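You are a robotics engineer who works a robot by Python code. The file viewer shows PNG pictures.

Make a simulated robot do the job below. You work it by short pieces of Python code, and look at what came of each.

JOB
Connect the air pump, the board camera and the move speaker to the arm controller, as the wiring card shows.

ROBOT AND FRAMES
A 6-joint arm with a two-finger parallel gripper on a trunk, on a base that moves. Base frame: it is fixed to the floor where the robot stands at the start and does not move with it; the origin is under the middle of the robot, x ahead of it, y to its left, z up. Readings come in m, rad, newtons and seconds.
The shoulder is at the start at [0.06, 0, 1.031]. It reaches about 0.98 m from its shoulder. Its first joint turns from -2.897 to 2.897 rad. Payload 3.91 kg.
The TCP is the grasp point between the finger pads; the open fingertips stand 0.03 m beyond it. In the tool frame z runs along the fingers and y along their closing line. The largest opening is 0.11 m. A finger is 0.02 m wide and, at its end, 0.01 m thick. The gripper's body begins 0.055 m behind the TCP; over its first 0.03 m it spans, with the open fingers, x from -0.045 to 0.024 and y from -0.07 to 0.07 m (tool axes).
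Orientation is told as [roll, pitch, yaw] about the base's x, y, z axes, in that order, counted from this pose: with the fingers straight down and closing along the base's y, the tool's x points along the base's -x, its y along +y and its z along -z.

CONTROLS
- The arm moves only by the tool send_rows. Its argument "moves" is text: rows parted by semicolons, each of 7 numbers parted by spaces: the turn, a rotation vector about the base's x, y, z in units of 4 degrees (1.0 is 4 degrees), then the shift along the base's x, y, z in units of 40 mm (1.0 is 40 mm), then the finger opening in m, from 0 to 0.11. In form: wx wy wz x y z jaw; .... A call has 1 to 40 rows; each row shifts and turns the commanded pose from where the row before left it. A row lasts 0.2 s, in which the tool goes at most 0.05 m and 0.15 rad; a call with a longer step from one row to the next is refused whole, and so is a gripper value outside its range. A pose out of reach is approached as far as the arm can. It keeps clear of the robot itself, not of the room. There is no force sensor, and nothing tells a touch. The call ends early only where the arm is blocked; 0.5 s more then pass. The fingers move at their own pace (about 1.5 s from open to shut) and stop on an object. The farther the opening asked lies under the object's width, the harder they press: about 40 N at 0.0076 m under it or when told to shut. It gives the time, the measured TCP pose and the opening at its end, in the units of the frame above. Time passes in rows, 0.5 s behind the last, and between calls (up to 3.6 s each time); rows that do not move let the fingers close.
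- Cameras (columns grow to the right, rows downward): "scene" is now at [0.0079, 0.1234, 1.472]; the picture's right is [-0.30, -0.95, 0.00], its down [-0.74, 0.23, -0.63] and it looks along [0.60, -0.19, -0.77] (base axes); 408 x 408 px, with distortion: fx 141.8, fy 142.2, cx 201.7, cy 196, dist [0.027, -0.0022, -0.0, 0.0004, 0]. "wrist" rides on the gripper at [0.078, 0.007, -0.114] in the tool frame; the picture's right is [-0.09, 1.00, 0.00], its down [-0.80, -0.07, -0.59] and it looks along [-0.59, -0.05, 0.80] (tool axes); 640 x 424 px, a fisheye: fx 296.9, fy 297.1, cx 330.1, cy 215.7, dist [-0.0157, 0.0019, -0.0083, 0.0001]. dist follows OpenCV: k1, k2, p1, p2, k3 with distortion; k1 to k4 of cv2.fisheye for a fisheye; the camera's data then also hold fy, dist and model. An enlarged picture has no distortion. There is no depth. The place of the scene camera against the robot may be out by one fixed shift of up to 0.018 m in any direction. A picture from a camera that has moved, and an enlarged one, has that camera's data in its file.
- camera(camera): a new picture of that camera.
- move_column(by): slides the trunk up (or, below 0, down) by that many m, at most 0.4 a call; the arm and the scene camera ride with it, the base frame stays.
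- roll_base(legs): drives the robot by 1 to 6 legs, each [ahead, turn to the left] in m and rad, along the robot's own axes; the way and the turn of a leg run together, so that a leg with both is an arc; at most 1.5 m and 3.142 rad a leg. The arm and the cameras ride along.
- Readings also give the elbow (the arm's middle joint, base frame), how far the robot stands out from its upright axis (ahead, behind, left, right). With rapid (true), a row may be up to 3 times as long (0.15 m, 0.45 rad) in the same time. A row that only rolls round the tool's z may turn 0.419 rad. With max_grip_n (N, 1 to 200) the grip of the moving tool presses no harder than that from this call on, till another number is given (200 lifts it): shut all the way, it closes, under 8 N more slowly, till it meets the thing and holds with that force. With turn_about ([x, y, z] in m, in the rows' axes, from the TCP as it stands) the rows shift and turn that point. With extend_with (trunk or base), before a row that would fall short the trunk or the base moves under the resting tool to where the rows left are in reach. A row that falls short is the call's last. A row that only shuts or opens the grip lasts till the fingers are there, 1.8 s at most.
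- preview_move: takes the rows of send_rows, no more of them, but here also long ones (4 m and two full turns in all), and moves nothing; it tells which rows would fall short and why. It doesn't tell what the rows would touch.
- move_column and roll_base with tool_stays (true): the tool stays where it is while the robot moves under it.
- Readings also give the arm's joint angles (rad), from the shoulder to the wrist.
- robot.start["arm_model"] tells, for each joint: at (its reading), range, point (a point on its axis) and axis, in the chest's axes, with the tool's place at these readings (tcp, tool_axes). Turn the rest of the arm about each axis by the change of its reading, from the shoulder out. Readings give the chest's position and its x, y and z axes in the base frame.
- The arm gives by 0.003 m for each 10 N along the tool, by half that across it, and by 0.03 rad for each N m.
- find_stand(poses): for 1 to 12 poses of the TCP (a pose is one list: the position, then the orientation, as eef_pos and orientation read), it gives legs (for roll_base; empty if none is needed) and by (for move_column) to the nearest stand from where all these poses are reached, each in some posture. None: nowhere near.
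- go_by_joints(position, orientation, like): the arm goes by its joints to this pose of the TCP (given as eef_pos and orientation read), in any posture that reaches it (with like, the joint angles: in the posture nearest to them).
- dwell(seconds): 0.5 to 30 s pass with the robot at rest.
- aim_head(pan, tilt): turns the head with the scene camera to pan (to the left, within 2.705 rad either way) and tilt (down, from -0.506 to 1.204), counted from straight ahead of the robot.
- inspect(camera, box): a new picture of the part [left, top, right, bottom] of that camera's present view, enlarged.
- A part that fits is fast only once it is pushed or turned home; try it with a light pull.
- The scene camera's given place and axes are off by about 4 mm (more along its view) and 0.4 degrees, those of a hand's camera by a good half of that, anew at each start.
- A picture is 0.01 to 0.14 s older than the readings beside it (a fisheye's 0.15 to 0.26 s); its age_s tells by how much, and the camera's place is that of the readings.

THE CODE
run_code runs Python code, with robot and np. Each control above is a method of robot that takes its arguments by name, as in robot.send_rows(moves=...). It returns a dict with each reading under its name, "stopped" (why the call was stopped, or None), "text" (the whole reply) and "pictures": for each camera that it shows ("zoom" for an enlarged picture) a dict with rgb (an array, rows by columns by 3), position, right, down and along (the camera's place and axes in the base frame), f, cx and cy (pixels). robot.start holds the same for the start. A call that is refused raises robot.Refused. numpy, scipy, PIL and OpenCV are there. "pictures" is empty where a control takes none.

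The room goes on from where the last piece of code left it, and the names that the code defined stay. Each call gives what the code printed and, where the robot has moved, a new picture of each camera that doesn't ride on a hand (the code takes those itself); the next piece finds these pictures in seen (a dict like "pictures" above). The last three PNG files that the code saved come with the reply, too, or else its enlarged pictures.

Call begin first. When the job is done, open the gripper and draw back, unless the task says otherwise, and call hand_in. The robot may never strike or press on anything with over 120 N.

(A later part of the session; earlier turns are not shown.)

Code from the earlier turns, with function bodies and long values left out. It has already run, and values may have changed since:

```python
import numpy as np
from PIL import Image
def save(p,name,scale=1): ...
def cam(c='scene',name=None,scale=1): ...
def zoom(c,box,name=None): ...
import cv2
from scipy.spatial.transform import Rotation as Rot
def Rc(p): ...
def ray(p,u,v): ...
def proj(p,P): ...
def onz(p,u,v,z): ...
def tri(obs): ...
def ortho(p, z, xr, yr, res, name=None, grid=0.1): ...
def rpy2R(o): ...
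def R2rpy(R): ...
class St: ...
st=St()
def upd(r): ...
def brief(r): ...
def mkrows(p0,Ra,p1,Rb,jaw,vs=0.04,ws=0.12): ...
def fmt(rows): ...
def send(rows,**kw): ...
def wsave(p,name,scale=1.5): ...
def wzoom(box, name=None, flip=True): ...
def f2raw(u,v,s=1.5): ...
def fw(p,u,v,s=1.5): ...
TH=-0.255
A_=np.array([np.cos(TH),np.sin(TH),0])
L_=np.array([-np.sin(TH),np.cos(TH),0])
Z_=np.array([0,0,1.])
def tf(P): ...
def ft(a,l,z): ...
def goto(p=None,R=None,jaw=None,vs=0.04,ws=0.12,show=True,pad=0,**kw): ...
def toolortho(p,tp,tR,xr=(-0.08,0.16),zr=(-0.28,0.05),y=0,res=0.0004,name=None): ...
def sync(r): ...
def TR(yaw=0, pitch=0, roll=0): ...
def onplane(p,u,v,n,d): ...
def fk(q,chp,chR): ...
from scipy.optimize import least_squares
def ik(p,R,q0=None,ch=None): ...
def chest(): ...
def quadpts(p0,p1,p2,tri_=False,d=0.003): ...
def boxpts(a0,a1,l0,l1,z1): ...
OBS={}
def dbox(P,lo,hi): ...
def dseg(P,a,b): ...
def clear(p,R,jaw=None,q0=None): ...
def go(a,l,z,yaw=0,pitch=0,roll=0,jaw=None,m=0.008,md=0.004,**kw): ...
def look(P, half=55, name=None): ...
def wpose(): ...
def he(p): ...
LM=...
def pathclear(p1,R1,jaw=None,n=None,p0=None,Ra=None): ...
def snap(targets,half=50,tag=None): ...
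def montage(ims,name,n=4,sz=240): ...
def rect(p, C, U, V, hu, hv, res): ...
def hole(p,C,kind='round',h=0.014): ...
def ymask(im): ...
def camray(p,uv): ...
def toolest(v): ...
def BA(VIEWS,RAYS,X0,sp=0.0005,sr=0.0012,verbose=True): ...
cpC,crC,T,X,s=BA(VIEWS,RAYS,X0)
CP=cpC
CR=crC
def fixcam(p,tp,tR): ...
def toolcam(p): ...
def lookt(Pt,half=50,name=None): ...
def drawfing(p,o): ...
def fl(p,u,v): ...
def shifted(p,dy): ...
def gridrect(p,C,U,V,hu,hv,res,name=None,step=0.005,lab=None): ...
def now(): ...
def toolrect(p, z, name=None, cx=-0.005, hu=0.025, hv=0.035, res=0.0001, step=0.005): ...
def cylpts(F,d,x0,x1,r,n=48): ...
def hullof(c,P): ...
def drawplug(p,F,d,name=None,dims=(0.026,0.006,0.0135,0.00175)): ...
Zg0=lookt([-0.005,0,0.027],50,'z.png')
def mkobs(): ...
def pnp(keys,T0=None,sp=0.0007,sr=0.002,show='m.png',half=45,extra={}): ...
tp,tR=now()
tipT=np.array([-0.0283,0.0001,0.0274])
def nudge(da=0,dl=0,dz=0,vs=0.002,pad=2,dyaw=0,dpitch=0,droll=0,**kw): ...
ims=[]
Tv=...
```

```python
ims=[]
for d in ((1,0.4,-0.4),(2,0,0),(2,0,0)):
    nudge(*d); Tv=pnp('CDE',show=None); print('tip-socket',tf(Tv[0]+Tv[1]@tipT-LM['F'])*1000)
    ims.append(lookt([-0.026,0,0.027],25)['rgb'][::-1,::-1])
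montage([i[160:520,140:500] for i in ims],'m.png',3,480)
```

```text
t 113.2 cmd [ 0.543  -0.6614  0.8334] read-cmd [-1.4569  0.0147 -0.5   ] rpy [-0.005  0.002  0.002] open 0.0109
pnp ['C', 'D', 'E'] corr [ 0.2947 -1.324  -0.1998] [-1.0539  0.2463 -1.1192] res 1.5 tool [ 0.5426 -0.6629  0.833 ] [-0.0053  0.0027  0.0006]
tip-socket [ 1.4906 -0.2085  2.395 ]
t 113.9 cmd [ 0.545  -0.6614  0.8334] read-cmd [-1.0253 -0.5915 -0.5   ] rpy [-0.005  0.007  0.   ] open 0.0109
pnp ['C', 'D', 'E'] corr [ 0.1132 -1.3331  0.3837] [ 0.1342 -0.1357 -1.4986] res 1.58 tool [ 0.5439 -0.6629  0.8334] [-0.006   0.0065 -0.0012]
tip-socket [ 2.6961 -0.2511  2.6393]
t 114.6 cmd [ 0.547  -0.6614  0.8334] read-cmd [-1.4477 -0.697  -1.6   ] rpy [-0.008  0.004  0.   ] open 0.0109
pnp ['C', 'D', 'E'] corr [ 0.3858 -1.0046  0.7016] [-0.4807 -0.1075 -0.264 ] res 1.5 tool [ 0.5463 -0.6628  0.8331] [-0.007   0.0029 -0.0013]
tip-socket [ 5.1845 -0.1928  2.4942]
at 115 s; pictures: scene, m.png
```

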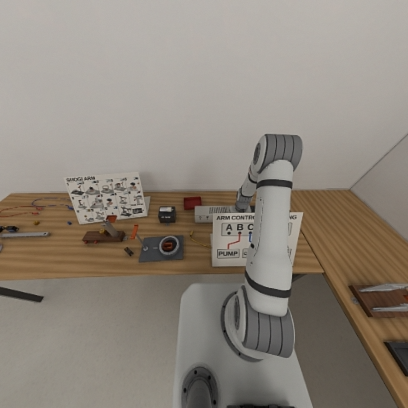

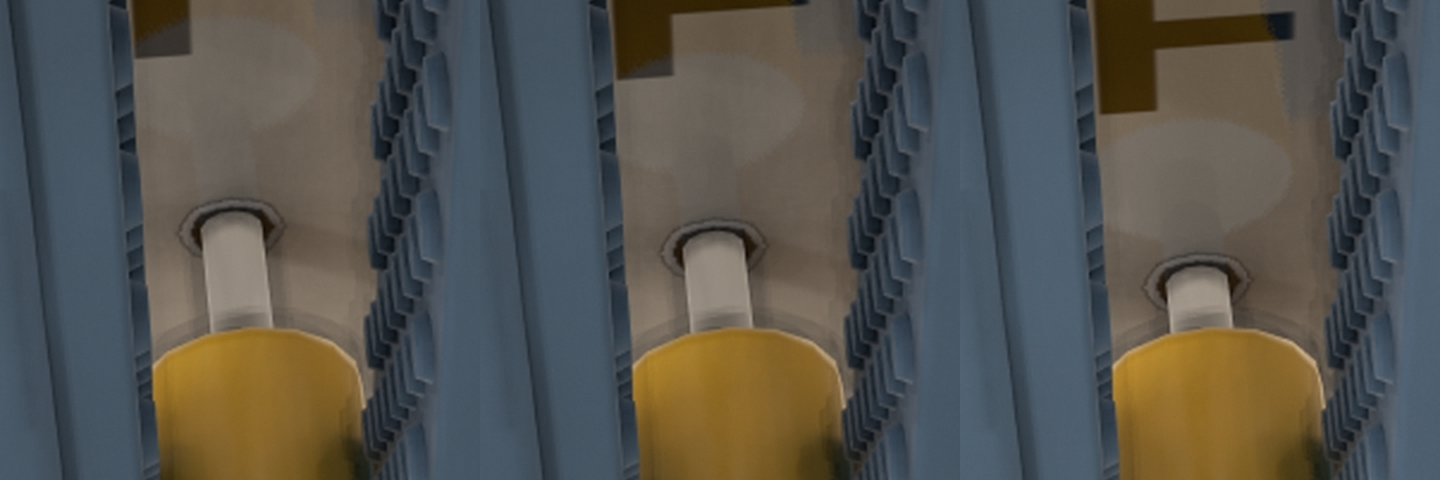

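```python
ims=[]
for d in ((2,0,-0.2),(2,0,0),(2,0,0),(1.5,0,0)):
    nudge(*d); Tv=pnp('CDE',show=None); print('tip-socket',tf(Tv[0]+Tv[1]@tipT-LM['F'])*1000)
    ims.append(lookt([-0.016,0,0.027],25)['rgb'][::-1,::-1])
montage([i[120:480,140:500] for i in ims],'m.png',4,360)
```

```text
t 115.5 cmd [ 0.549  -0.6614  0.8332] read-cmd [-0.6961  0.6404 -1.    ] rpy [-0.006  0.007 -0.001] open 0.0109
pnp ['C', 'D', 'E'] corr [ 0.4813 -1.2798  0.5489] [-0.4633 -0.1009 -0.5534] res 1.3 tool [ 0.548  -0.6627  0.8332] [-0.0068  0.007  -0.0009]
tip-socket [ 6.712  -0.1432  2.4327]
t 116.2 cmd [ 0.551  -0.6614  0.8332] read-cmd [-3.062  0.855 -0.4  ] rpy [-0.006  0.009 -0.001] open 0.0109
pnp ['C', 'D', 'E'] corr [ 0.6764 -1.9598  0.8955] [-0.6245 -0.1667 -0.1264] res 1.46 tool [ 0.5487 -0.6627  0.8332] [-0.0062  0.0094 -0.0016]
tip-socket [ 7.3722 -0.1341  2.3984]
t 116.9 cmd [ 0.553  -0.6614  0.8332] read-cmd [-4.0568 -0.2264 -0.3   ] rpy [-0.008  0.011 -0.001] open 0.0109
pnp ['C', 'D', 'E'] corr [ 0.7014 -1.5652  0.5306] [-0.1435 -0.227  -1.3896] res 1.26 tool [ 0.5494 -0.6628  0.8337] [-0.0073  0.0115 -0.0022]
tip-socket [ 8.0074 -0.2651  2.7677]
t 117.6 cmd [ 0.5545 -0.6614  0.8332] read-cmd [-3.2766 -0.2521 -0.9   ] rpy [-0.006  0.016 -0.002] open 0.0109
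pnp ['C', 'D', 'E'] corr [ 0.1813 -1.3157  0.8201] [ 0.428  -0.2805 -1.0061] res 1.43 tool [ 0.5504 -0.6628  0.8335] [-0.0062  0.0153 -0.0017]
tip-socket [ 8.8859 -0.1782  2.5071]
at 118 s; pictures: scene, m.png
```

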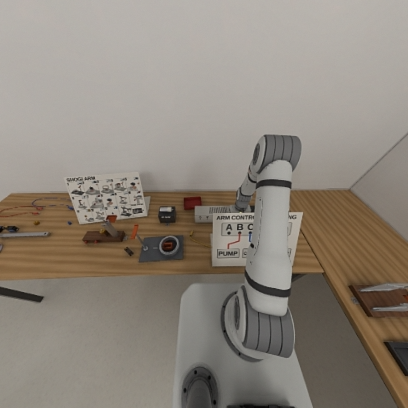

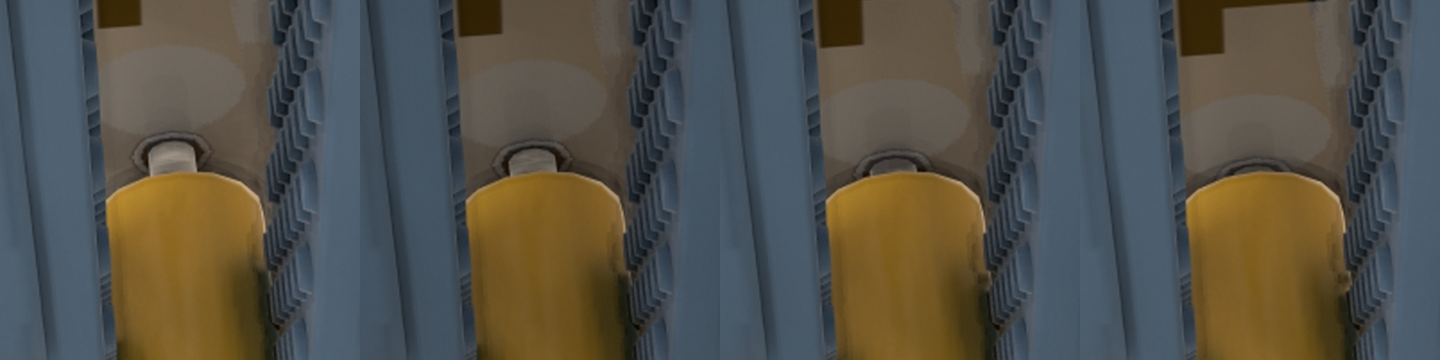

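```python
ims=[]
for d in ((1.5,0,0),(1.5,0,0),(1.5,0,0)):
    nudge(*d); Tv=pnp('CDE',show=None); print('tip-socket',tf(Tv[0]+Tv[1]@tipT-LM['F'])*1000)
    ims.append(lookt([-0.016,0,0.027],25)['rgb'][::-1,::-1])
montage([i[120:480,140:500] for i in ims],'m.png',4,360)
```

```text
t 118.3 cmd [ 0.556  -0.6614  0.8332] read-cmd [-2.4753  0.0378 -1.1   ] rpy [-0.007  0.011 -0.001] open 0.0109
pnp ['C', 'D', 'E'] corr [-0.1362 -1.7639  0.6805] [ 0.0145 -0.0663  0.0609] res 1.18 tool [ 0.5531 -0.6627  0.8332] [-0.0062  0.0113 -0.0011]
tip-socket [11.7166 -0.0972  2.344 ]
t 119.1 cmd [ 0.5575 -0.6614  0.8332] read-cmd [-3.563   0.0419 -1.1   ] rpy [-0.007  0.011 -0.001] open 0.0109
pnp ['C', 'D', 'E'] corr [ 0.6736 -1.7913  0.7128] [-0.4609 -0.1495 -0.2304] res 1.09 tool [ 0.5542 -0.6627  0.8333] [-0.0066  0.0115 -0.0014]
tip-socket [12.7903 -0.1339  2.4405]
t 120.1 cmd [ 0.559  -0.6614  0.8332] read-cmd [-5.0125 -0.1516 -1.1   ] rpy [-0.003  0.015  0.002] open 0.0109
pnp ['C', 'D', 'E'] corr [ 0.2446 -1.4583 -0.3968] [-1.4716  0.3706 -0.7675] res 1.49 tool [ 0.5544 -0.6629  0.8333] [-0.0036  0.0143  0.0012]
tip-socket [12.9262 -0.1317  2.3717]
at 120 s; pictures: scene, m.png
```

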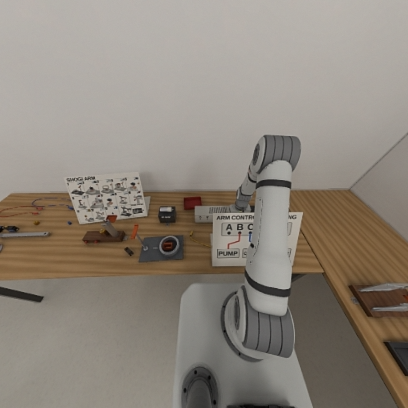

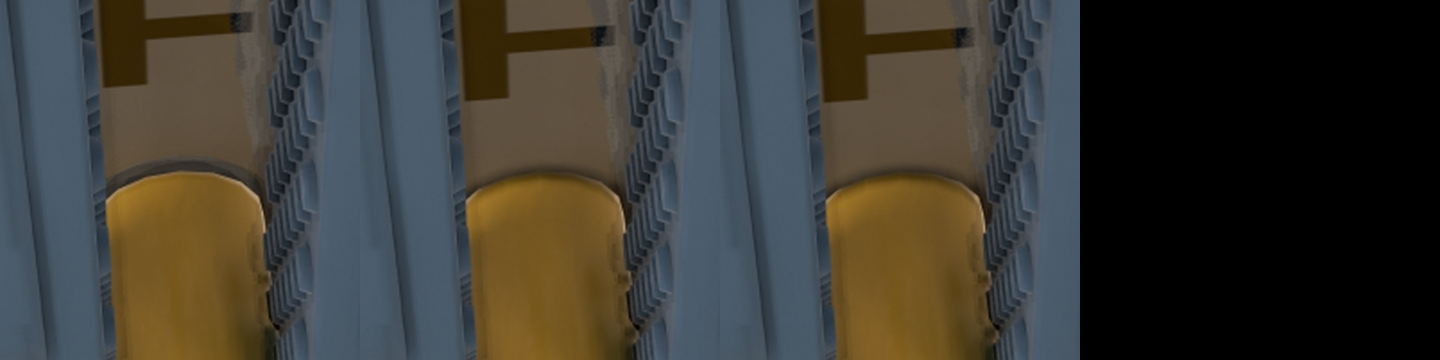

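```python
ims=[]
for d in ((-4.5,0,0),(-2,0,0)):
    nudge(*d); Tv=pnp('CDE',show=None); print('tip-socket',tf(Tv[0]+Tv[1]@tipT-LM['F'])*1000)
    ims.append(lookt([-0.016,0,0.027],25)['rgb'][::-1,::-1])
montage([i[120:480,140:500] for i in ims],'m.png',2,360)
```

```text
t 121.1 cmd [ 0.5545 -0.6614  0.8332] read-cmd [-0.8533 -0.0337 -1.4   ] rpy [-0.003  0.003  0.001] open 0.0109
pnp ['C', 'D', 'E'] corr [ 0.753  -1.4392  0.6506] [-0.3138 -0.19   -0.6384] res 1.09 tool [ 0.554  -0.6628  0.833 ] [-0.0043  0.0021  0.0006]
tip-socket [12.8841 -0.1298  2.4292]
t 121.8 cmd [ 0.5525 -0.6614  0.8332] read-cmd [ 1.05  -0.059 -1.5  ] rpy [-0.004 -0.003  0.   ] open 0.0109
pnp ['C', 'D', 'E'] corr [ 0.646  -1.429   0.9467] [-0.4056 -0.1855 -0.1488] res 1.42 tool [ 0.5538 -0.6628  0.8329] [-0.0047 -0.0036  0.0004]
tip-socket [12.841  -0.1161  2.4516]
at 122 s; pictures: scene, m.png
```

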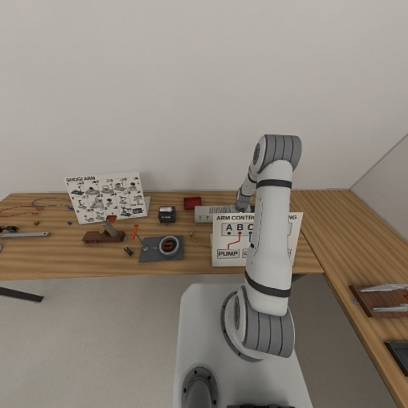

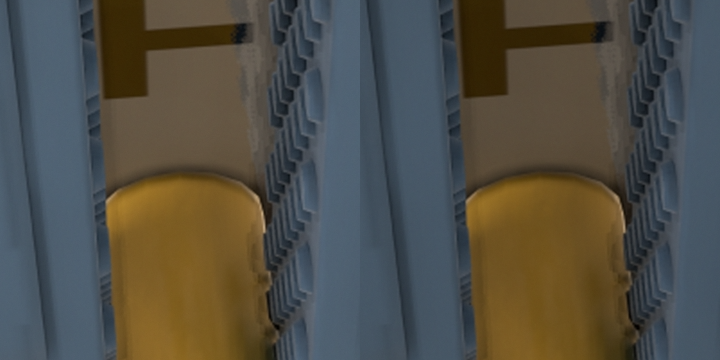

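```python
nudge(1.3); goto(jaw=0.03,pad=1)
Z=lookt([-0.005,0,0.027],50,'z.png')
go(0.549,-0.6614,0.853,0.004,vs=0.008,pad=2,m=0.006)
Tv=pnp('CDE',show=None); wsave(st.raw,'w.png')
ZS=look(ft(0.569,-0.795,0.80),45); ZK=look(ft(0.569,-0.925,0.80),25); TS0=Tv
p=look(ft(0.569,-0.60,0.78),60)
gridrect(fixcam(p,*Tv),ft(0.5693,-0.60,0.78),-L_,Z_,0.04,0.035,0.00012,'g.png');
```

```text
t 122.5 cmd [ 0.5538 -0.6614  0.8332] read-cmd [-0.3005  0.1346 -1.5   ] rpy [-0.009 -0.003 -0.004] open 0.0109
t 123.5 pos [0.3682, -0.7802, 0.8327] rpy [-0.006, -0.001, -0.25] open 0.0299 q [0.155, 0.771, 0.0, 1.969, -0.016, 0.398, -0.162] stopped None
t 124.6 at [ 0.5487 -0.6611  0.8524] rpy [-0.006 -0.001  0.005] open 0.0299 {'card': ('cam', 0.015), 'dev': ('fing', 0.004), 'parts': ('body', 0.278)}
pnp ['C', 'D', 'E'] corr [ 1.1889 -1.4019  1.4766] [-0.4847 -0.6238  0.2297] res 1.44 tool [ 0.5501 -0.6624  0.8535] [-0.0063 -0.0012  0.0057]
at 125 s; pictures: scene, z.png, w.png, g.png
```

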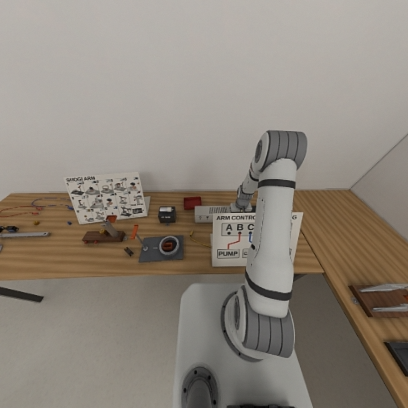

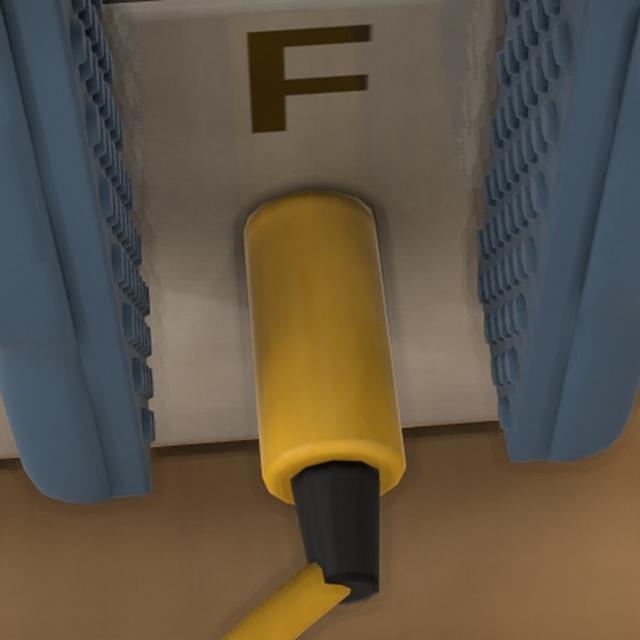

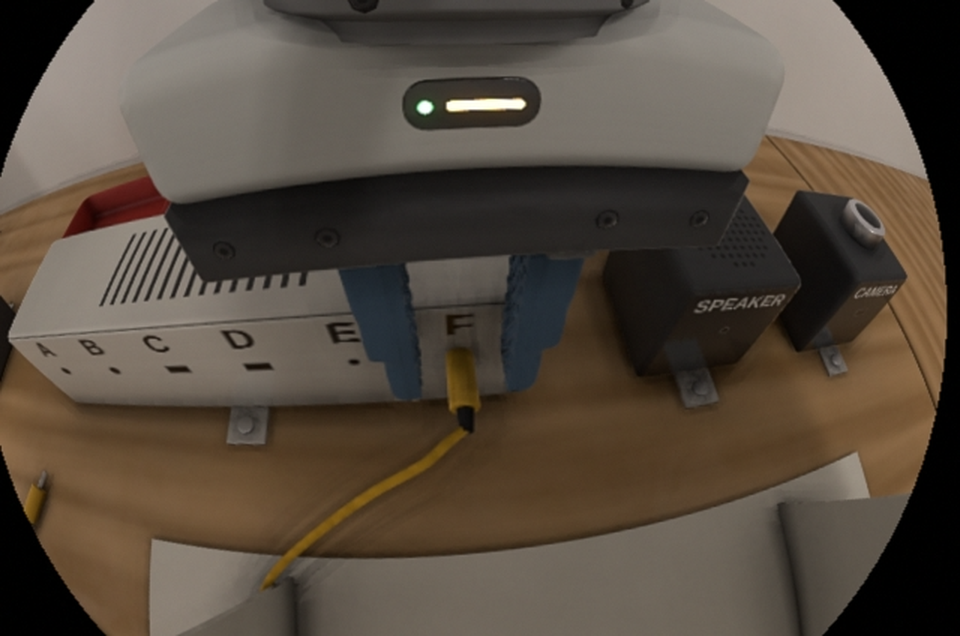

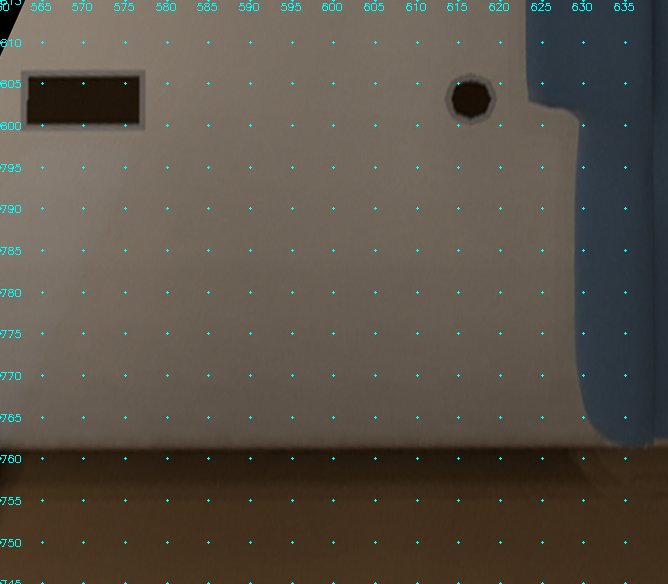

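```python
TZ=0.7595
go(0.54,-0.65,0.848,-0.6,vs=0.01,ws=0.1,jaw=0.02)
go(0.535,-0.44,0.848,-0.6,vs=0.025)
go(0.50,-0.41,0.88,0,vs=0.025,pad=3,jaw=0.05)
Tv=pnp('ACDP',show='m.png'); wsave(st.raw,'w.png')
Y1=fixcam(look(ft(0.48,-0.40,0.765),60),*Tv)
gridrect(Y1,ft(0.48,-0.40,0.7655),-L_,A_,0.04,0.04,0.00012,'g.png');
```

```text
t 126.5 at [ 0.54   -0.6489  0.8471] rpy [-0.008 -0.001 -0.602] open 0.0198 {'card': ('cam', 0.014), 'dev': ('fing', 0.004), 'parts': ('body', 0.28)}
t 128.7 at [ 0.5362 -0.4391  0.8472] rpy [-0.01  -0.001 -0.6  ] open 0.0198 {'card': ('cam', 0.019), 'dev': ('fing', 0.007), 'parts': ('fing', 0.112)}
Traceback (most recent call last):
  File "code41", line 5, in <module>
    go(0.50,-0.41,0.88,0,vs=0.025,pad=3,jaw=0.05)
    ~~^^^^^^^^^^^^^^^^^^^^^^^^^^^^^^^^^^^^^^^^^^^
  File "code20", line 15, in go
    if w['card'][1]<m or w['parts'][1]<m or w['dev'][1]<md or 'ik' in w: raise RuntimeError('clearance %s'%w)
                                                                         ^^^^^^^^^^^^^^^^^^^^^^^^^^^^^^^^^^^^
RuntimeError: clearance {'card': ('body', 0.036), 'dev': ('fing', 0.003), 'parts': ('fing', 0.086)}
at 129 s; pictures: scene
```

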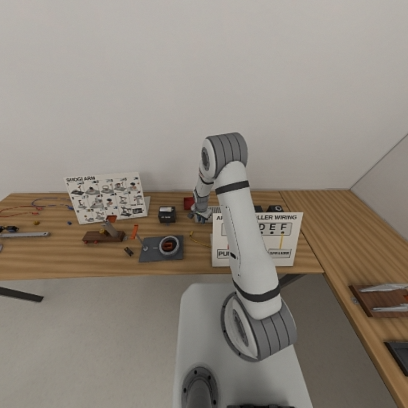

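```python
go(0.50,-0.41,0.88,0,vs=0.025)
goto(jaw=0.05,pad=2)
Tv=pnp('ACDP',show='m.png'); wsave(st.raw,'w.png')
Y1=fixcam(look(ft(0.48,-0.40,0.765),60),*Tv)
gridrect(Y1,ft(0.48,-0.40,0.7655),-L_,A_,0.04,0.04,0.00012,'g.png');
```

```text
t 130.1 at [ 0.4992 -0.4104  0.8789] rpy [-0.006 -0.003 -0.001] open 0.0198 {'card': ('body', 0.036), 'dev': ('fing', 0.012), 'parts': ('fing', 0.092)}
t 131.2 pos [0.3795, -0.5229, 0.8787] rpy [-0.006, -0.003, -0.256] open 0.0498 q [-0.394, 0.63, 0.0, 2.075, -0.016, 0.435, 0.394] stopped None
pnp ['A', 'C', 'D', 'P'] corr [-0.1157 -0.4138  0.8054] [ 0.7533 -0.5885  0.1305] res 0.63 tool [ 0.4996 -0.4102  0.8798] [-0.0049 -0.0042 -0.0004]
at 131 s; pictures: scene, m.png, w.png, g.png
```

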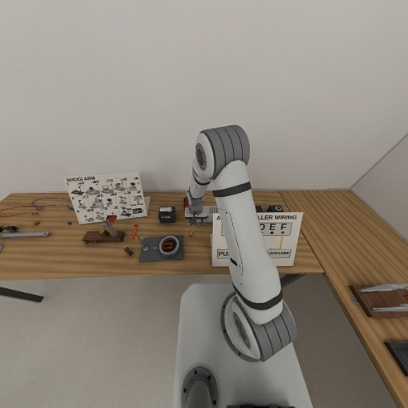

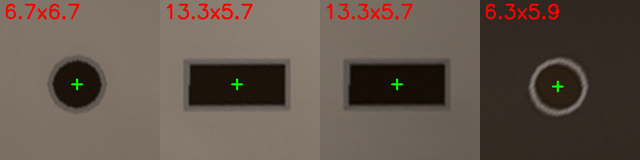

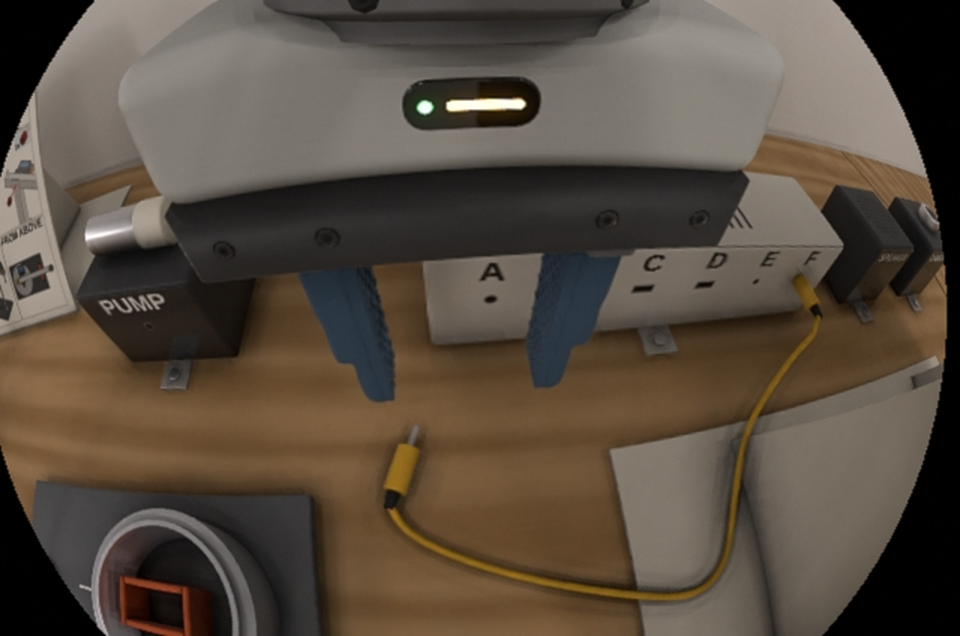

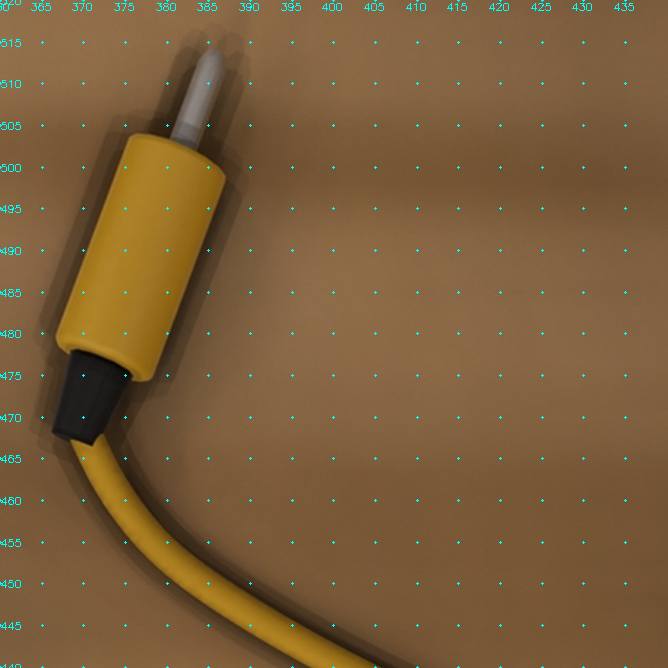

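```python
yaw=-0.3425; fr=np.array([0.5012,-0.3812]); g=fr-0.015*np.array([np.cos(yaw),np.sin(yaw)])
go(g[0],g[1]+0.0005,0.85,yaw,jaw=0.03)
go(g[0],g[1]+0.0005,0.815,yaw,vs=0.015,pad=3)
tp,tR=now(); print(tf(tp),R2rpy(tR)-[0,0,TH])
Z=look(ft(g[0]+0.005,g[1],0.7655),55,'z.png')
toolrect(Z,tp[2]-0.765,'g.png');
```

```text
t 132.3 at [ 0.4866 -0.3748  0.8504] rpy [-0.001 -0.001 -0.342] open 0.0294 {'card': ('body', 0.034), 'dev': ('body', 0.05), 'parts': ('fing', 0.05)}
t 133.5 at [ 0.4872 -0.3749  0.8137] rpy [ 0.001  0.001 -0.342] open 0.0294 {'card': ('body', 0.054), 'dev': ('body', 0.046), 'parts': ('fing', 0.022)}
[ 0.4866 -0.3757  0.8139] [-0.0002 -0.0002 -0.3416]
at 134 s; pictures: scene, z.png, g.png
```

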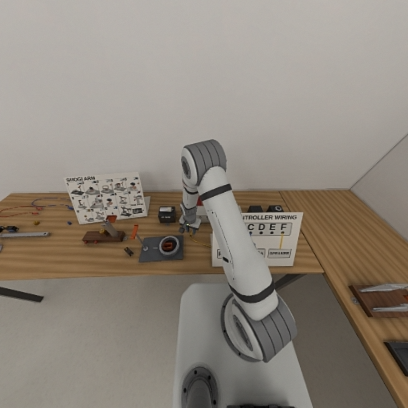

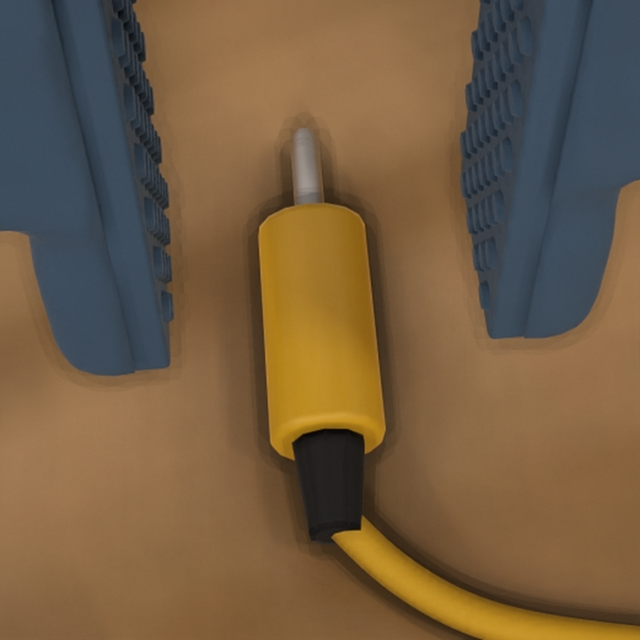

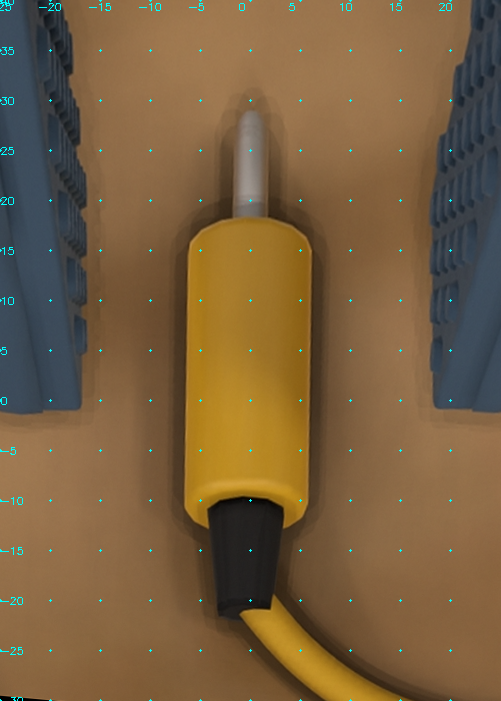

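```python
go(g[0],g[1]+0.0007,0.793,yaw-0.01,vs=0.007,pad=3,m=0.004)
tp,tR=now(); print(tf(tp),R2rpy(tR)-[0,0,TH])
Zg3=lookt([-0.005,0,0.027],50)
goto(jaw=0.0); goto(pad=1)
go(g[0]+0.005,g[1],0.83,yaw,vs=0.01,pad=3,m=0.004)
Zg4=lookt([-0.005,0,0.027],50)
a=toolrect(Zg0,0.0297);b=toolrect(Zg3,0.0272);c=toolrect(Zg4,0.0272)
Image.fromarray(np.hstack([a,b,c])).save('g.png')
```

```text
t 135.0 at [ 0.4871 -0.3763  0.7919] rpy [ 0.001  0.    -0.35 ] open 0.0294 {'card': ('body', 0.061), 'dev': ('body', 0.038), 'parts': ('fing', 0.018)}
[ 0.4868 -0.3757  0.7916] [ 0.0005 -0.0003 -0.3504]
t 135.8 pos [0.3765, -0.487, 0.7917] rpy [0.001, 0.0, -0.605] open 0.0112 q [-0.471, 0.838, 0.0, 2.03, -0.003, 0.274, 0.808] stopped None
t 136.3 pos [0.3765, -0.487, 0.7917] rpy [0.001, 0.0, -0.605] open 0.0112 q [-0.471, 0.838, 0.0, 2.03, -0.002, 0.274, 0.808] stopped None
t 137.8 at [ 0.4923 -0.3764  0.829 ] rpy [ 0.     0.001 -0.343] open 0.0112 {'card': ('body', 0.059), 'dev': ('body', 0.038), 'parts': ('fing', 0.023)}
at 138 s; pictures: scene, g.png
```

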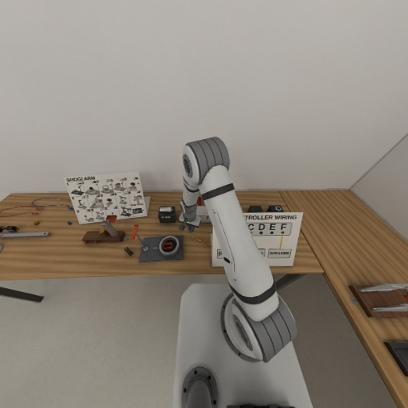

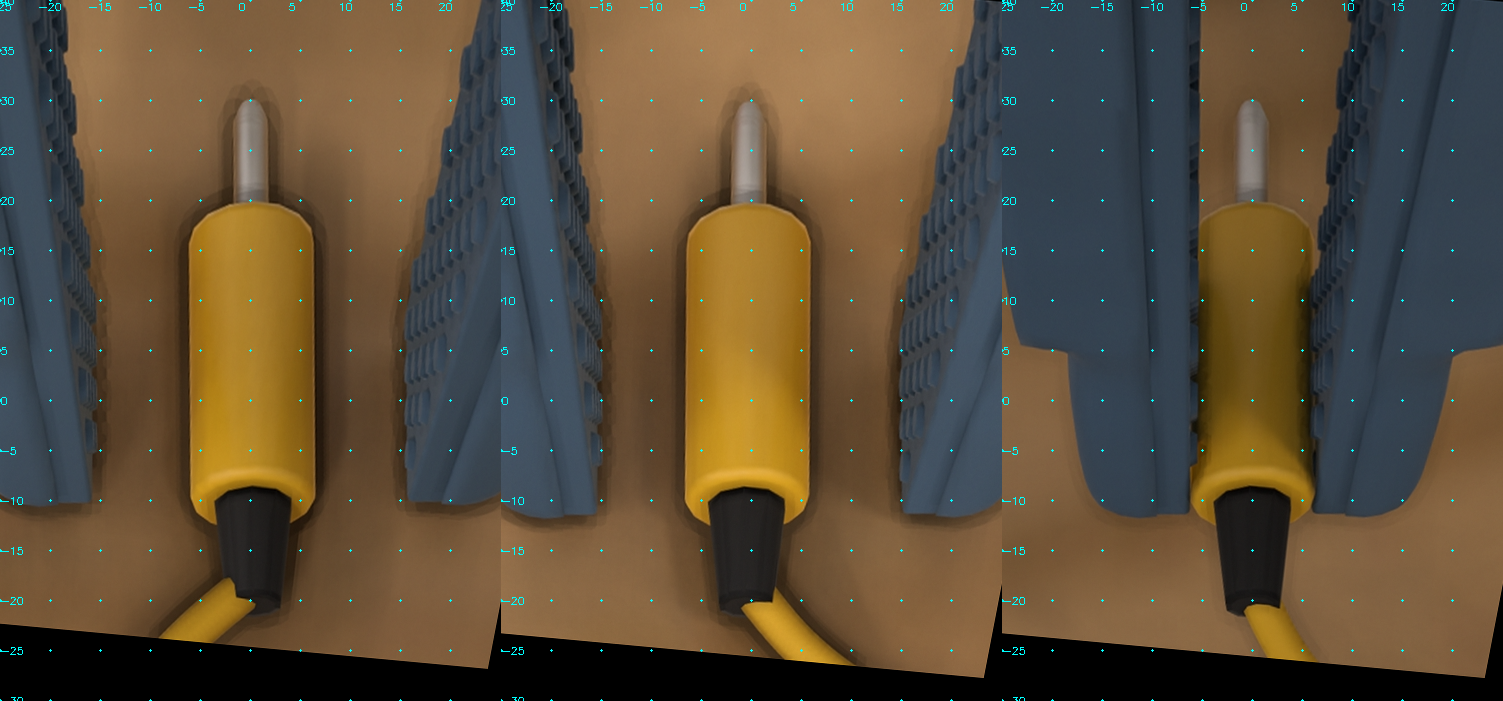

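```python
tipT=np.array([-0.030,0.0,0.0272])
go(0.534,-0.44,0.85,-0.6,vs=0.015,ws=0.1)
go(0.534,-0.60,0.85,-0.6,vs=0.015,pad=1)
now(); wsave(st.raw,'w.png')
go(0.534,-0.73,0.85,-0.6,vs=0.015,pad=1)
now(); wsave(st.raw,'w2.png')
go(0.534,-0.735,0.838,0,vs=0.015,ws=0.1,pad=3)
Tv=pnp('DE',show=None); wsave(st.raw,'w3.png')
```

```text
t 139.5 at [ 0.5356 -0.4402  0.8483] rpy [-0.003  0.003 -0.597] open 0.0112 {'card': ('body', 0.045), 'dev': ('fing', 0.018), 'parts': ('fing', 0.038)}
t 142.0 at [ 0.5338 -0.6     0.8485] rpy [-0.003  0.003 -0.595] open 0.0112 {'card': ('cam', 0.015), 'dev': ('fing', 0.018), 'parts': ('fing', 0.115)}
t 144.3 at [ 0.5353 -0.7296  0.8491] rpy [-0.003  0.003 -0.595] open 0.0112 {'card': ('cam', 0.015), 'dev': ('fing', 0.018), 'parts': ('body', 0.241)}
t 146.3 at [ 0.534  -0.7367  0.8369] rpy [ 0.    -0.002  0.002] open 0.0112 {'card': ('cam', 0.008), 'dev': ('fing', 0.024), 'parts': ('body', 0.342)}
pnp ['D', 'E'] corr [ 0.8659 -2.0828  0.9105] [ 1.5114 -0.9144 -0.0968] res 1.38 tool [ 0.5349 -0.7382  0.8381] [ 0.0013 -0.0029  0.002 ]
at 146 s; pictures: scene, w.png, w2.png, w3.png
```

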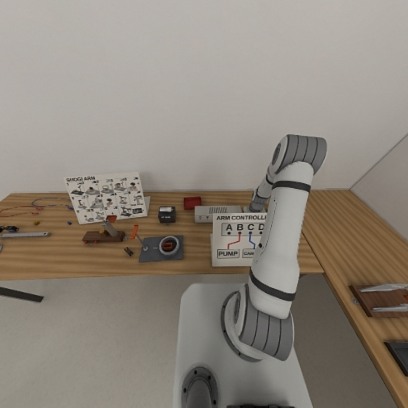

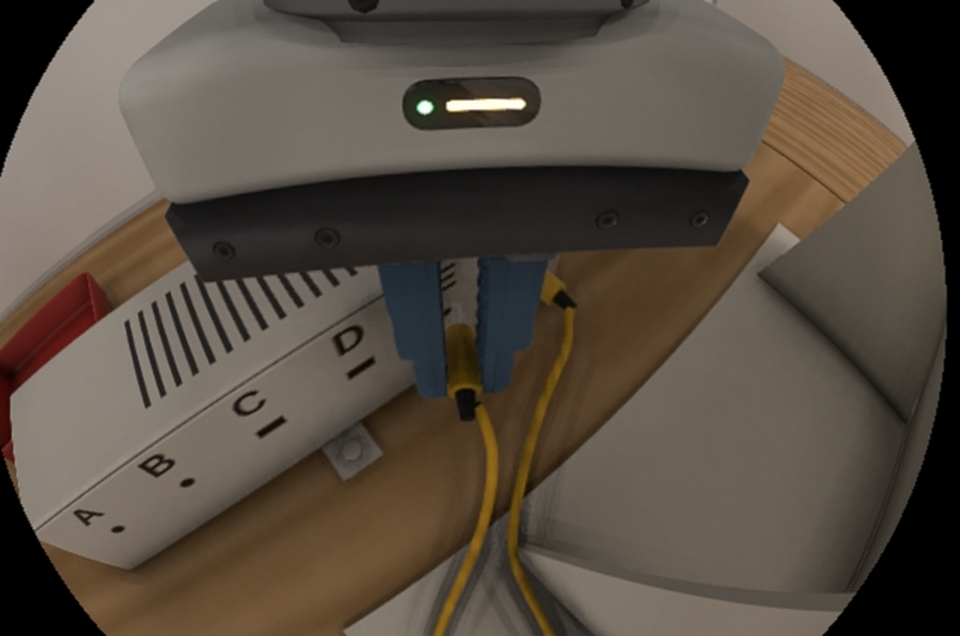

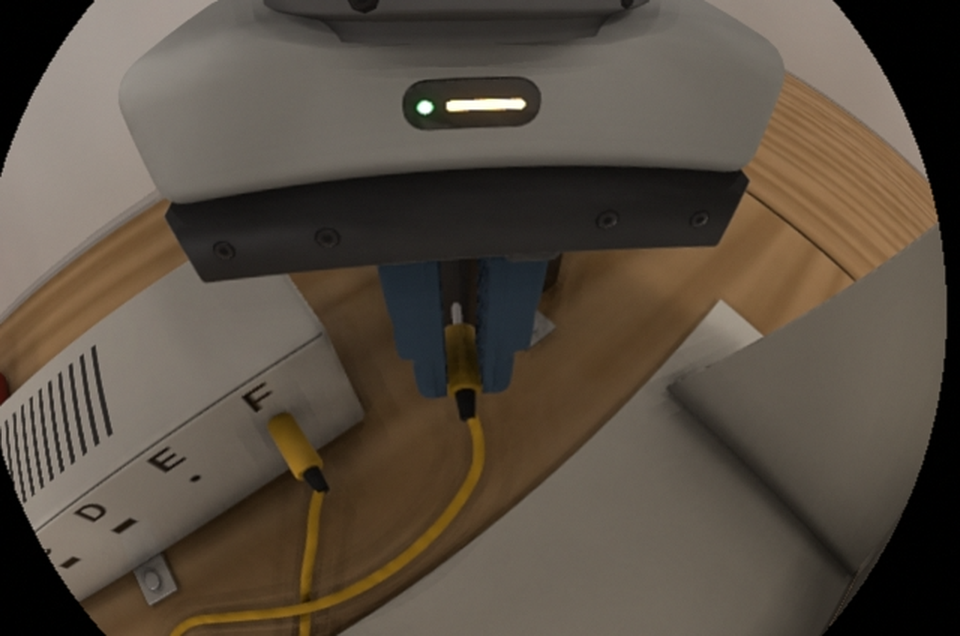

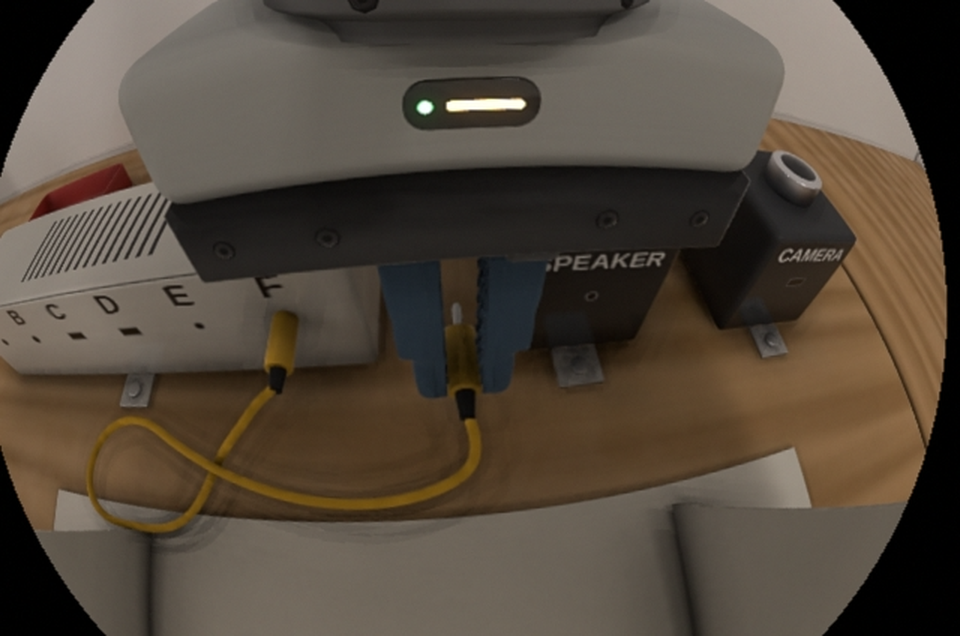

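```python
print('gusset2',tf(onz(*fw(fixcam(st.raw,*Tv),675,505),0.763)),'gusset1',tf(onz(*fw(fixcam(st.raw,*Tv),152,533),0.763)),'foot R',tf(onz(*fw(fixcam(st.raw,*Tv),794,448),0.763)))
ZS1=look(ft(0.569,-0.80,0.80),45); ZK1=look(ft(0.569,-0.93,0.80),30); TS1=Tv
ims=[gridrect(fixcam(p,*T_),ft(0.570,l,0.805),-L_,Z_,0.02,0.02,0.0001) for p,T_,l in ((ZS,TS0,-0.797),(ZS1,TS1,-0.797),(ZK,TS0,-0.93),(ZK1,TS1,-0.93))]
Image.fromarray(np.vstack([np.hstack(ims[:2]),np.hstack(ims[2:])])).save('g.png')
```

```text
gusset2 [ 0.4776 -0.8299  0.763 ] gusset1 [ 0.4748 -0.5802  0.763 ] foot R [ 0.4879 -0.9126  0.763 ]
at 146 s; pictures: g.png
```

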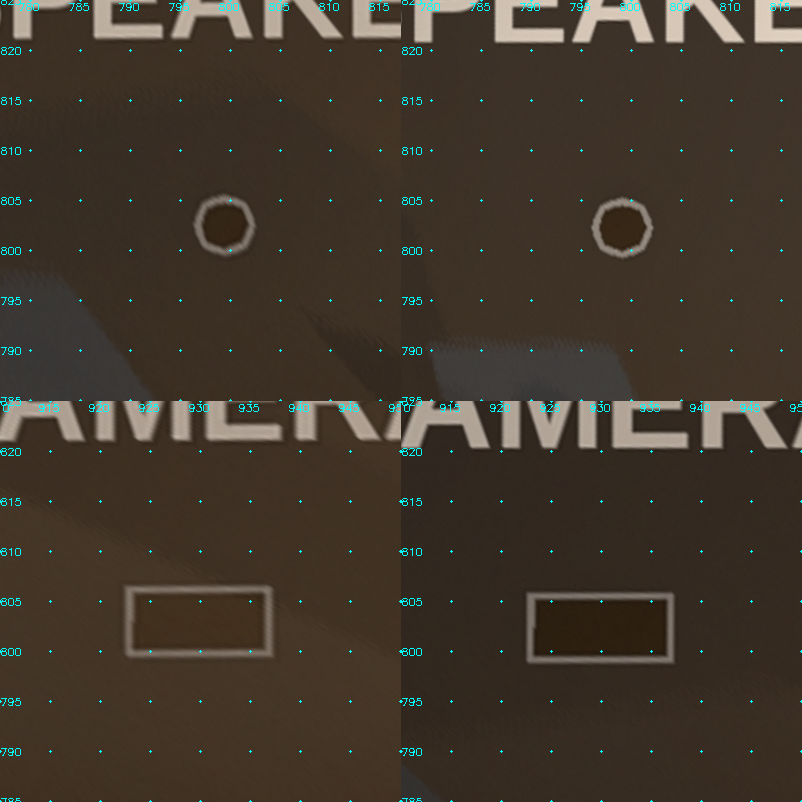

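```python
def mkobs():
    OBS['card']=np.vstack([quadpts((0.306,-0.488,TZ),(0.452,-0.488,1.03),(0.306,-0.912,TZ))]+[quadpts((0.477,l,TZ),(0.42,l,0.966),(0.306,l,TZ),True) for l in(-0.578,-0.83)])
    OBS['dev']=np.vstack([boxpts(0.5685,0.64,-0.697,-0.397,0.846),boxpts(0.5695,0.65,-0.84,-0.76,0.85),boxpts(0.5695,0.65,-0.97,-0.89,0.868),boxpts(0.567,0.66,-0.28,-0.16,0.885)])
    OBS['parts']=np.vstack([boxpts(0.34,0.47,-0.34,-0.1,TZ+0.012),boxpts(0.345,0.45,-0.30,-0.20,TZ+0.055),boxpts(0.35,0.43,-0.16,-0.11,TZ+0.2)])
mkobs()
LM['S']=ft(0.570,-0.7993,0.8025); LM['K']=ft(0.570,-0.930,0.8025)
def ring(p,C,kind='round',h=0.011):
    # light rim on a dark face: template match
    res=0.0001; im,P,uv=rect(p,C,-L_,Z_,h,h,res); g=im.astype(np.float32).mean(2)
    if kind=='usb':
        t=np.zeros((91,171),np.float32); cv2.rectangle(t,(85-71,45-33),(85+71,45+33),1,6)
    else:
        rr={'round':27,'barrel':37}[kind]; t=np.zeros((101,101),np.float32); cv2.circle(t,(50,50),rr,1,6)
    t=cv2.GaussianBlur(t,(0,0),2); m=cv2.matchTemplate(g,t,cv2.TM_CCOEFF_NORMED); _,sc,_,(x,y)=cv2.minMaxLoc(m)
    x+=t.shape[1]//2; y+=t.shape[0]//2; im=im.copy(); cv2.drawMarker(im,(x,y),(0,255,0),cv2.MARKER_CROSS,15,2); cv2.putText(im,'%.2f'%sc,(5,25),0,0.9,(255,0,0),2)
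    return ((proj(p,P[y,x]),P[y,x]) if sc>0.4 else None),im
hole0=hole
def hole(p,C,kind=None,h=0.011):
    for k,kind in (('S','round'),('K','usb'),('P','barrel')):
        if np.linalg.norm(C-LM[k])<0.01: return ring(p,C,kind,max(h,0.013) if k=='K' else h)
    return hole0(p,C,h=h)
go(0.536,-0.7975,0.8295,0.004,vs=0.01,pad=3)
Tv=pnp('ESK',show='m.png',half=40); print('tip-socket',tf(Tv[0]+Tv[1]@tipT-LM['S'])*1000)
Z=lookt([-0.026,0,0.027],25); Image.fromarray(np.clip(Z['rgb'][::-1,::-1]*1.6,0,255).astype(np.uint8)).save('z.png')
```

```text
t 148.4 at [ 0.5361 -0.7984  0.8274] rpy [ 0.    -0.002  0.002] open 0.0112 {'card': ('cam', 0.009), 'dev': ('fing', 0.021), 'parts': ('body', 0.344)}
pnp ['E', 'S', 'K'] corr [ 0.6904 -2.906   0.0374] [ 2.2108 -0.7235 -0.6576] res 0.78 tool [ 0.5373 -0.8009  0.8278] [ 0.0018 -0.0023  0.0023]
tip-socket [-2.6398 -1.5285 -1.7984]
at 148 s; pictures: scene, m.png, z.png
```

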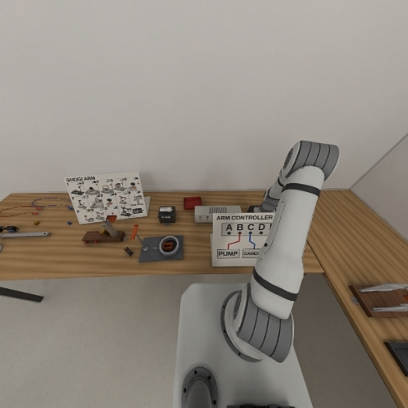

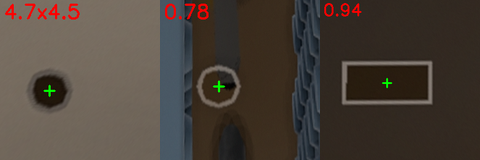

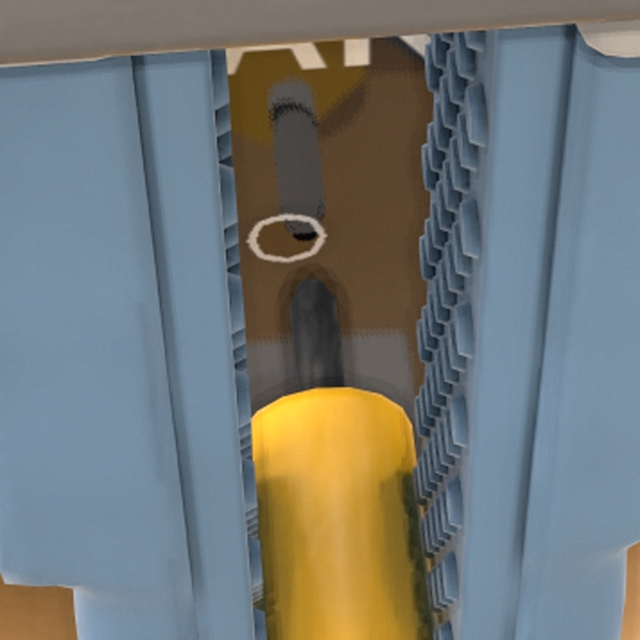

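```python
def tipview(x=-0.026,gain=1.6,crop=(120,480,140,500)):
    Z=lookt([x,0,0.027],25); st.Z=Z
    return np.clip(Z['rgb'][::-1,::-1]*gain,0,255).astype(np.uint8)[crop[0]:crop[1],crop[2]:crop[3]]
def steps(ds,keys,target,x=-0.026,gain=1.6,n=None,sz=400,**kw):
    ims=[]
    for d in ds:
        nudge(*d,**kw); Tv=pnp(keys,show=None,half=40); print('   tip-socket',tf(Tv[0]+Tv[1]@tipT-LM[target])*1000)
        ims.append(tipview(x,gain))
    montage(ims,'m.png',n or len(ims),sz)
steps([(0,1.6,1.8),(2,0,0)],'ESK','S',sz=480)
```

```text
t 149.3 cmd [ 0.536  -0.7959  0.8313] read-cmd [-0.3798 -0.5467 -1.4   ] rpy [ 0.    -0.002  0.002] open 0.0112
pnp ['E', 'S', 'K'] corr [ 2.2507 -3.3764  0.0927] [ 1.5135 -0.9341 -0.3522] res 0.88 tool [ 0.5376 -0.7998  0.8299] [ 0.0014 -0.0023  0.0019]
   tip-socket [-2.3488 -0.3731  0.3158]
t 150.0 cmd [ 0.538  -0.7959  0.8313] read-cmd [-0.5247 -1.7166 -0.3   ] rpy [ 0.    -0.002  0.002] open 0.0112
pnp ['E', 'S', 'K'] corr [ 0.9844 -2.7234 -0.2533] [ 2.3224 -0.7751 -1.3073] res 0.69 tool [ 0.5389 -0.7997  0.8304] [ 0.0015 -0.0024  0.0016]
   tip-socket [-1.0452 -0.3392  0.8191]
at 150 s; pictures: scene, m.png
```

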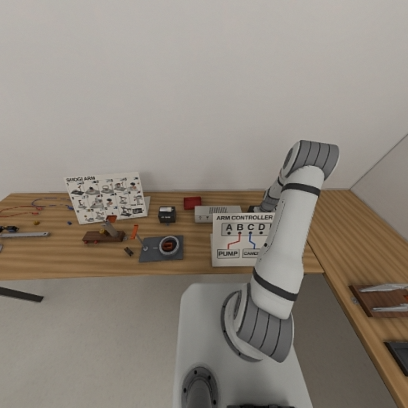

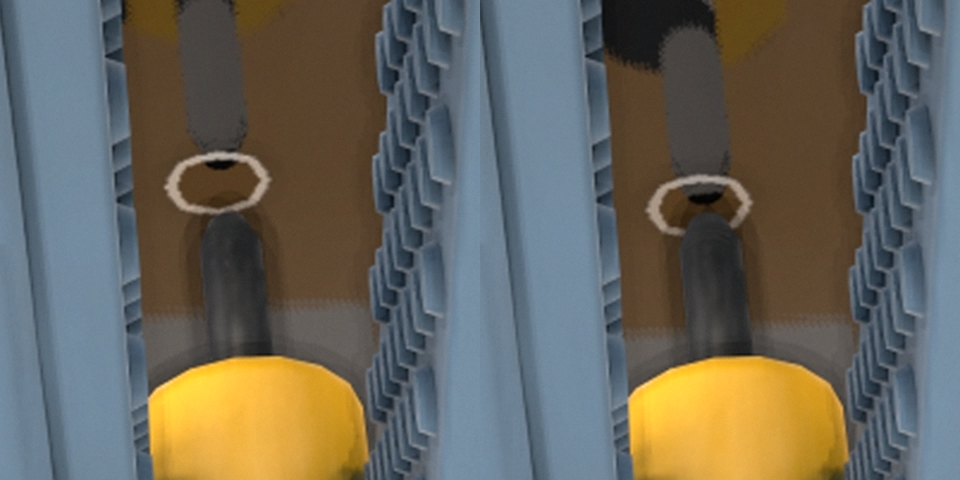

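```python
steps([(0.5,0.6,-0.2),(2.5,0,0),(3,0,0),(3,0,0)],'ESK','S',sz=360)
```

```text
t 150.7 cmd [ 0.5385 -0.7953  0.8311] read-cmd [ 0.242  -0.4363 -0.7   ] rpy [ 0.    -0.002  0.002] open 0.0112
pnp ['E', 'S', 'K'] corr [ 1.5143 -2.8539  0.1736] [ 1.6617 -0.8258 -1.0863] res 0.67 tool [ 0.54   -0.7988  0.83  ] [ 0.0016 -0.0023  0.0014]
   tip-socket [0.0987 0.6009 0.4131]
t 151.6 cmd [ 0.541  -0.7953  0.8311] read-cmd [-0.264  -0.9499 -1.3   ] rpy [-0.002 -0.002  0.001] open 0.0112
pnp ['E', 'S', 'K'] corr [ 1.3325 -3.261   0.1019] [ 2.3875 -0.9516 -0.7487] res 0.86 tool [ 0.542  -0.7993  0.8304] [ 0.0012 -0.0028  0.0006]
   tip-socket [2.1023 0.0499 0.77  ]
t 152.5 cmd [ 0.544  -0.7953  0.8311] read-cmd [-0.2477 -1.8171 -0.    ] rpy [0.    0.    0.002] open 0.0112
pnp ['E', 'S', 'K'] corr [ 1.2219 -2.8672  0.2593] [ 1.8959 -0.8576 -0.2539] res 1.28 tool [ 0.5448 -0.7994  0.8305] [0.0021 0.0005 0.0014]
   tip-socket [4.7469 0.0275 0.7718]
t 153.4 cmd [ 0.547  -0.7953  0.8311] read-cmd [-1.1065 -2.4991  0.4   ] rpy [0.    0.    0.002] open 0.0112
pnp ['E', 'K'] corr [ 0.6078 -1.8066 -0.1274] [-1.3693  0.2415 -2.7272] res 0.23 tool [ 0.5469 -0.7985  0.8307] [-0.0017 -0.0004 -0.0015]
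   tip-socket [6.9171 0.7163 1.0048]
at 153 s; pictures: scene, m.png
```

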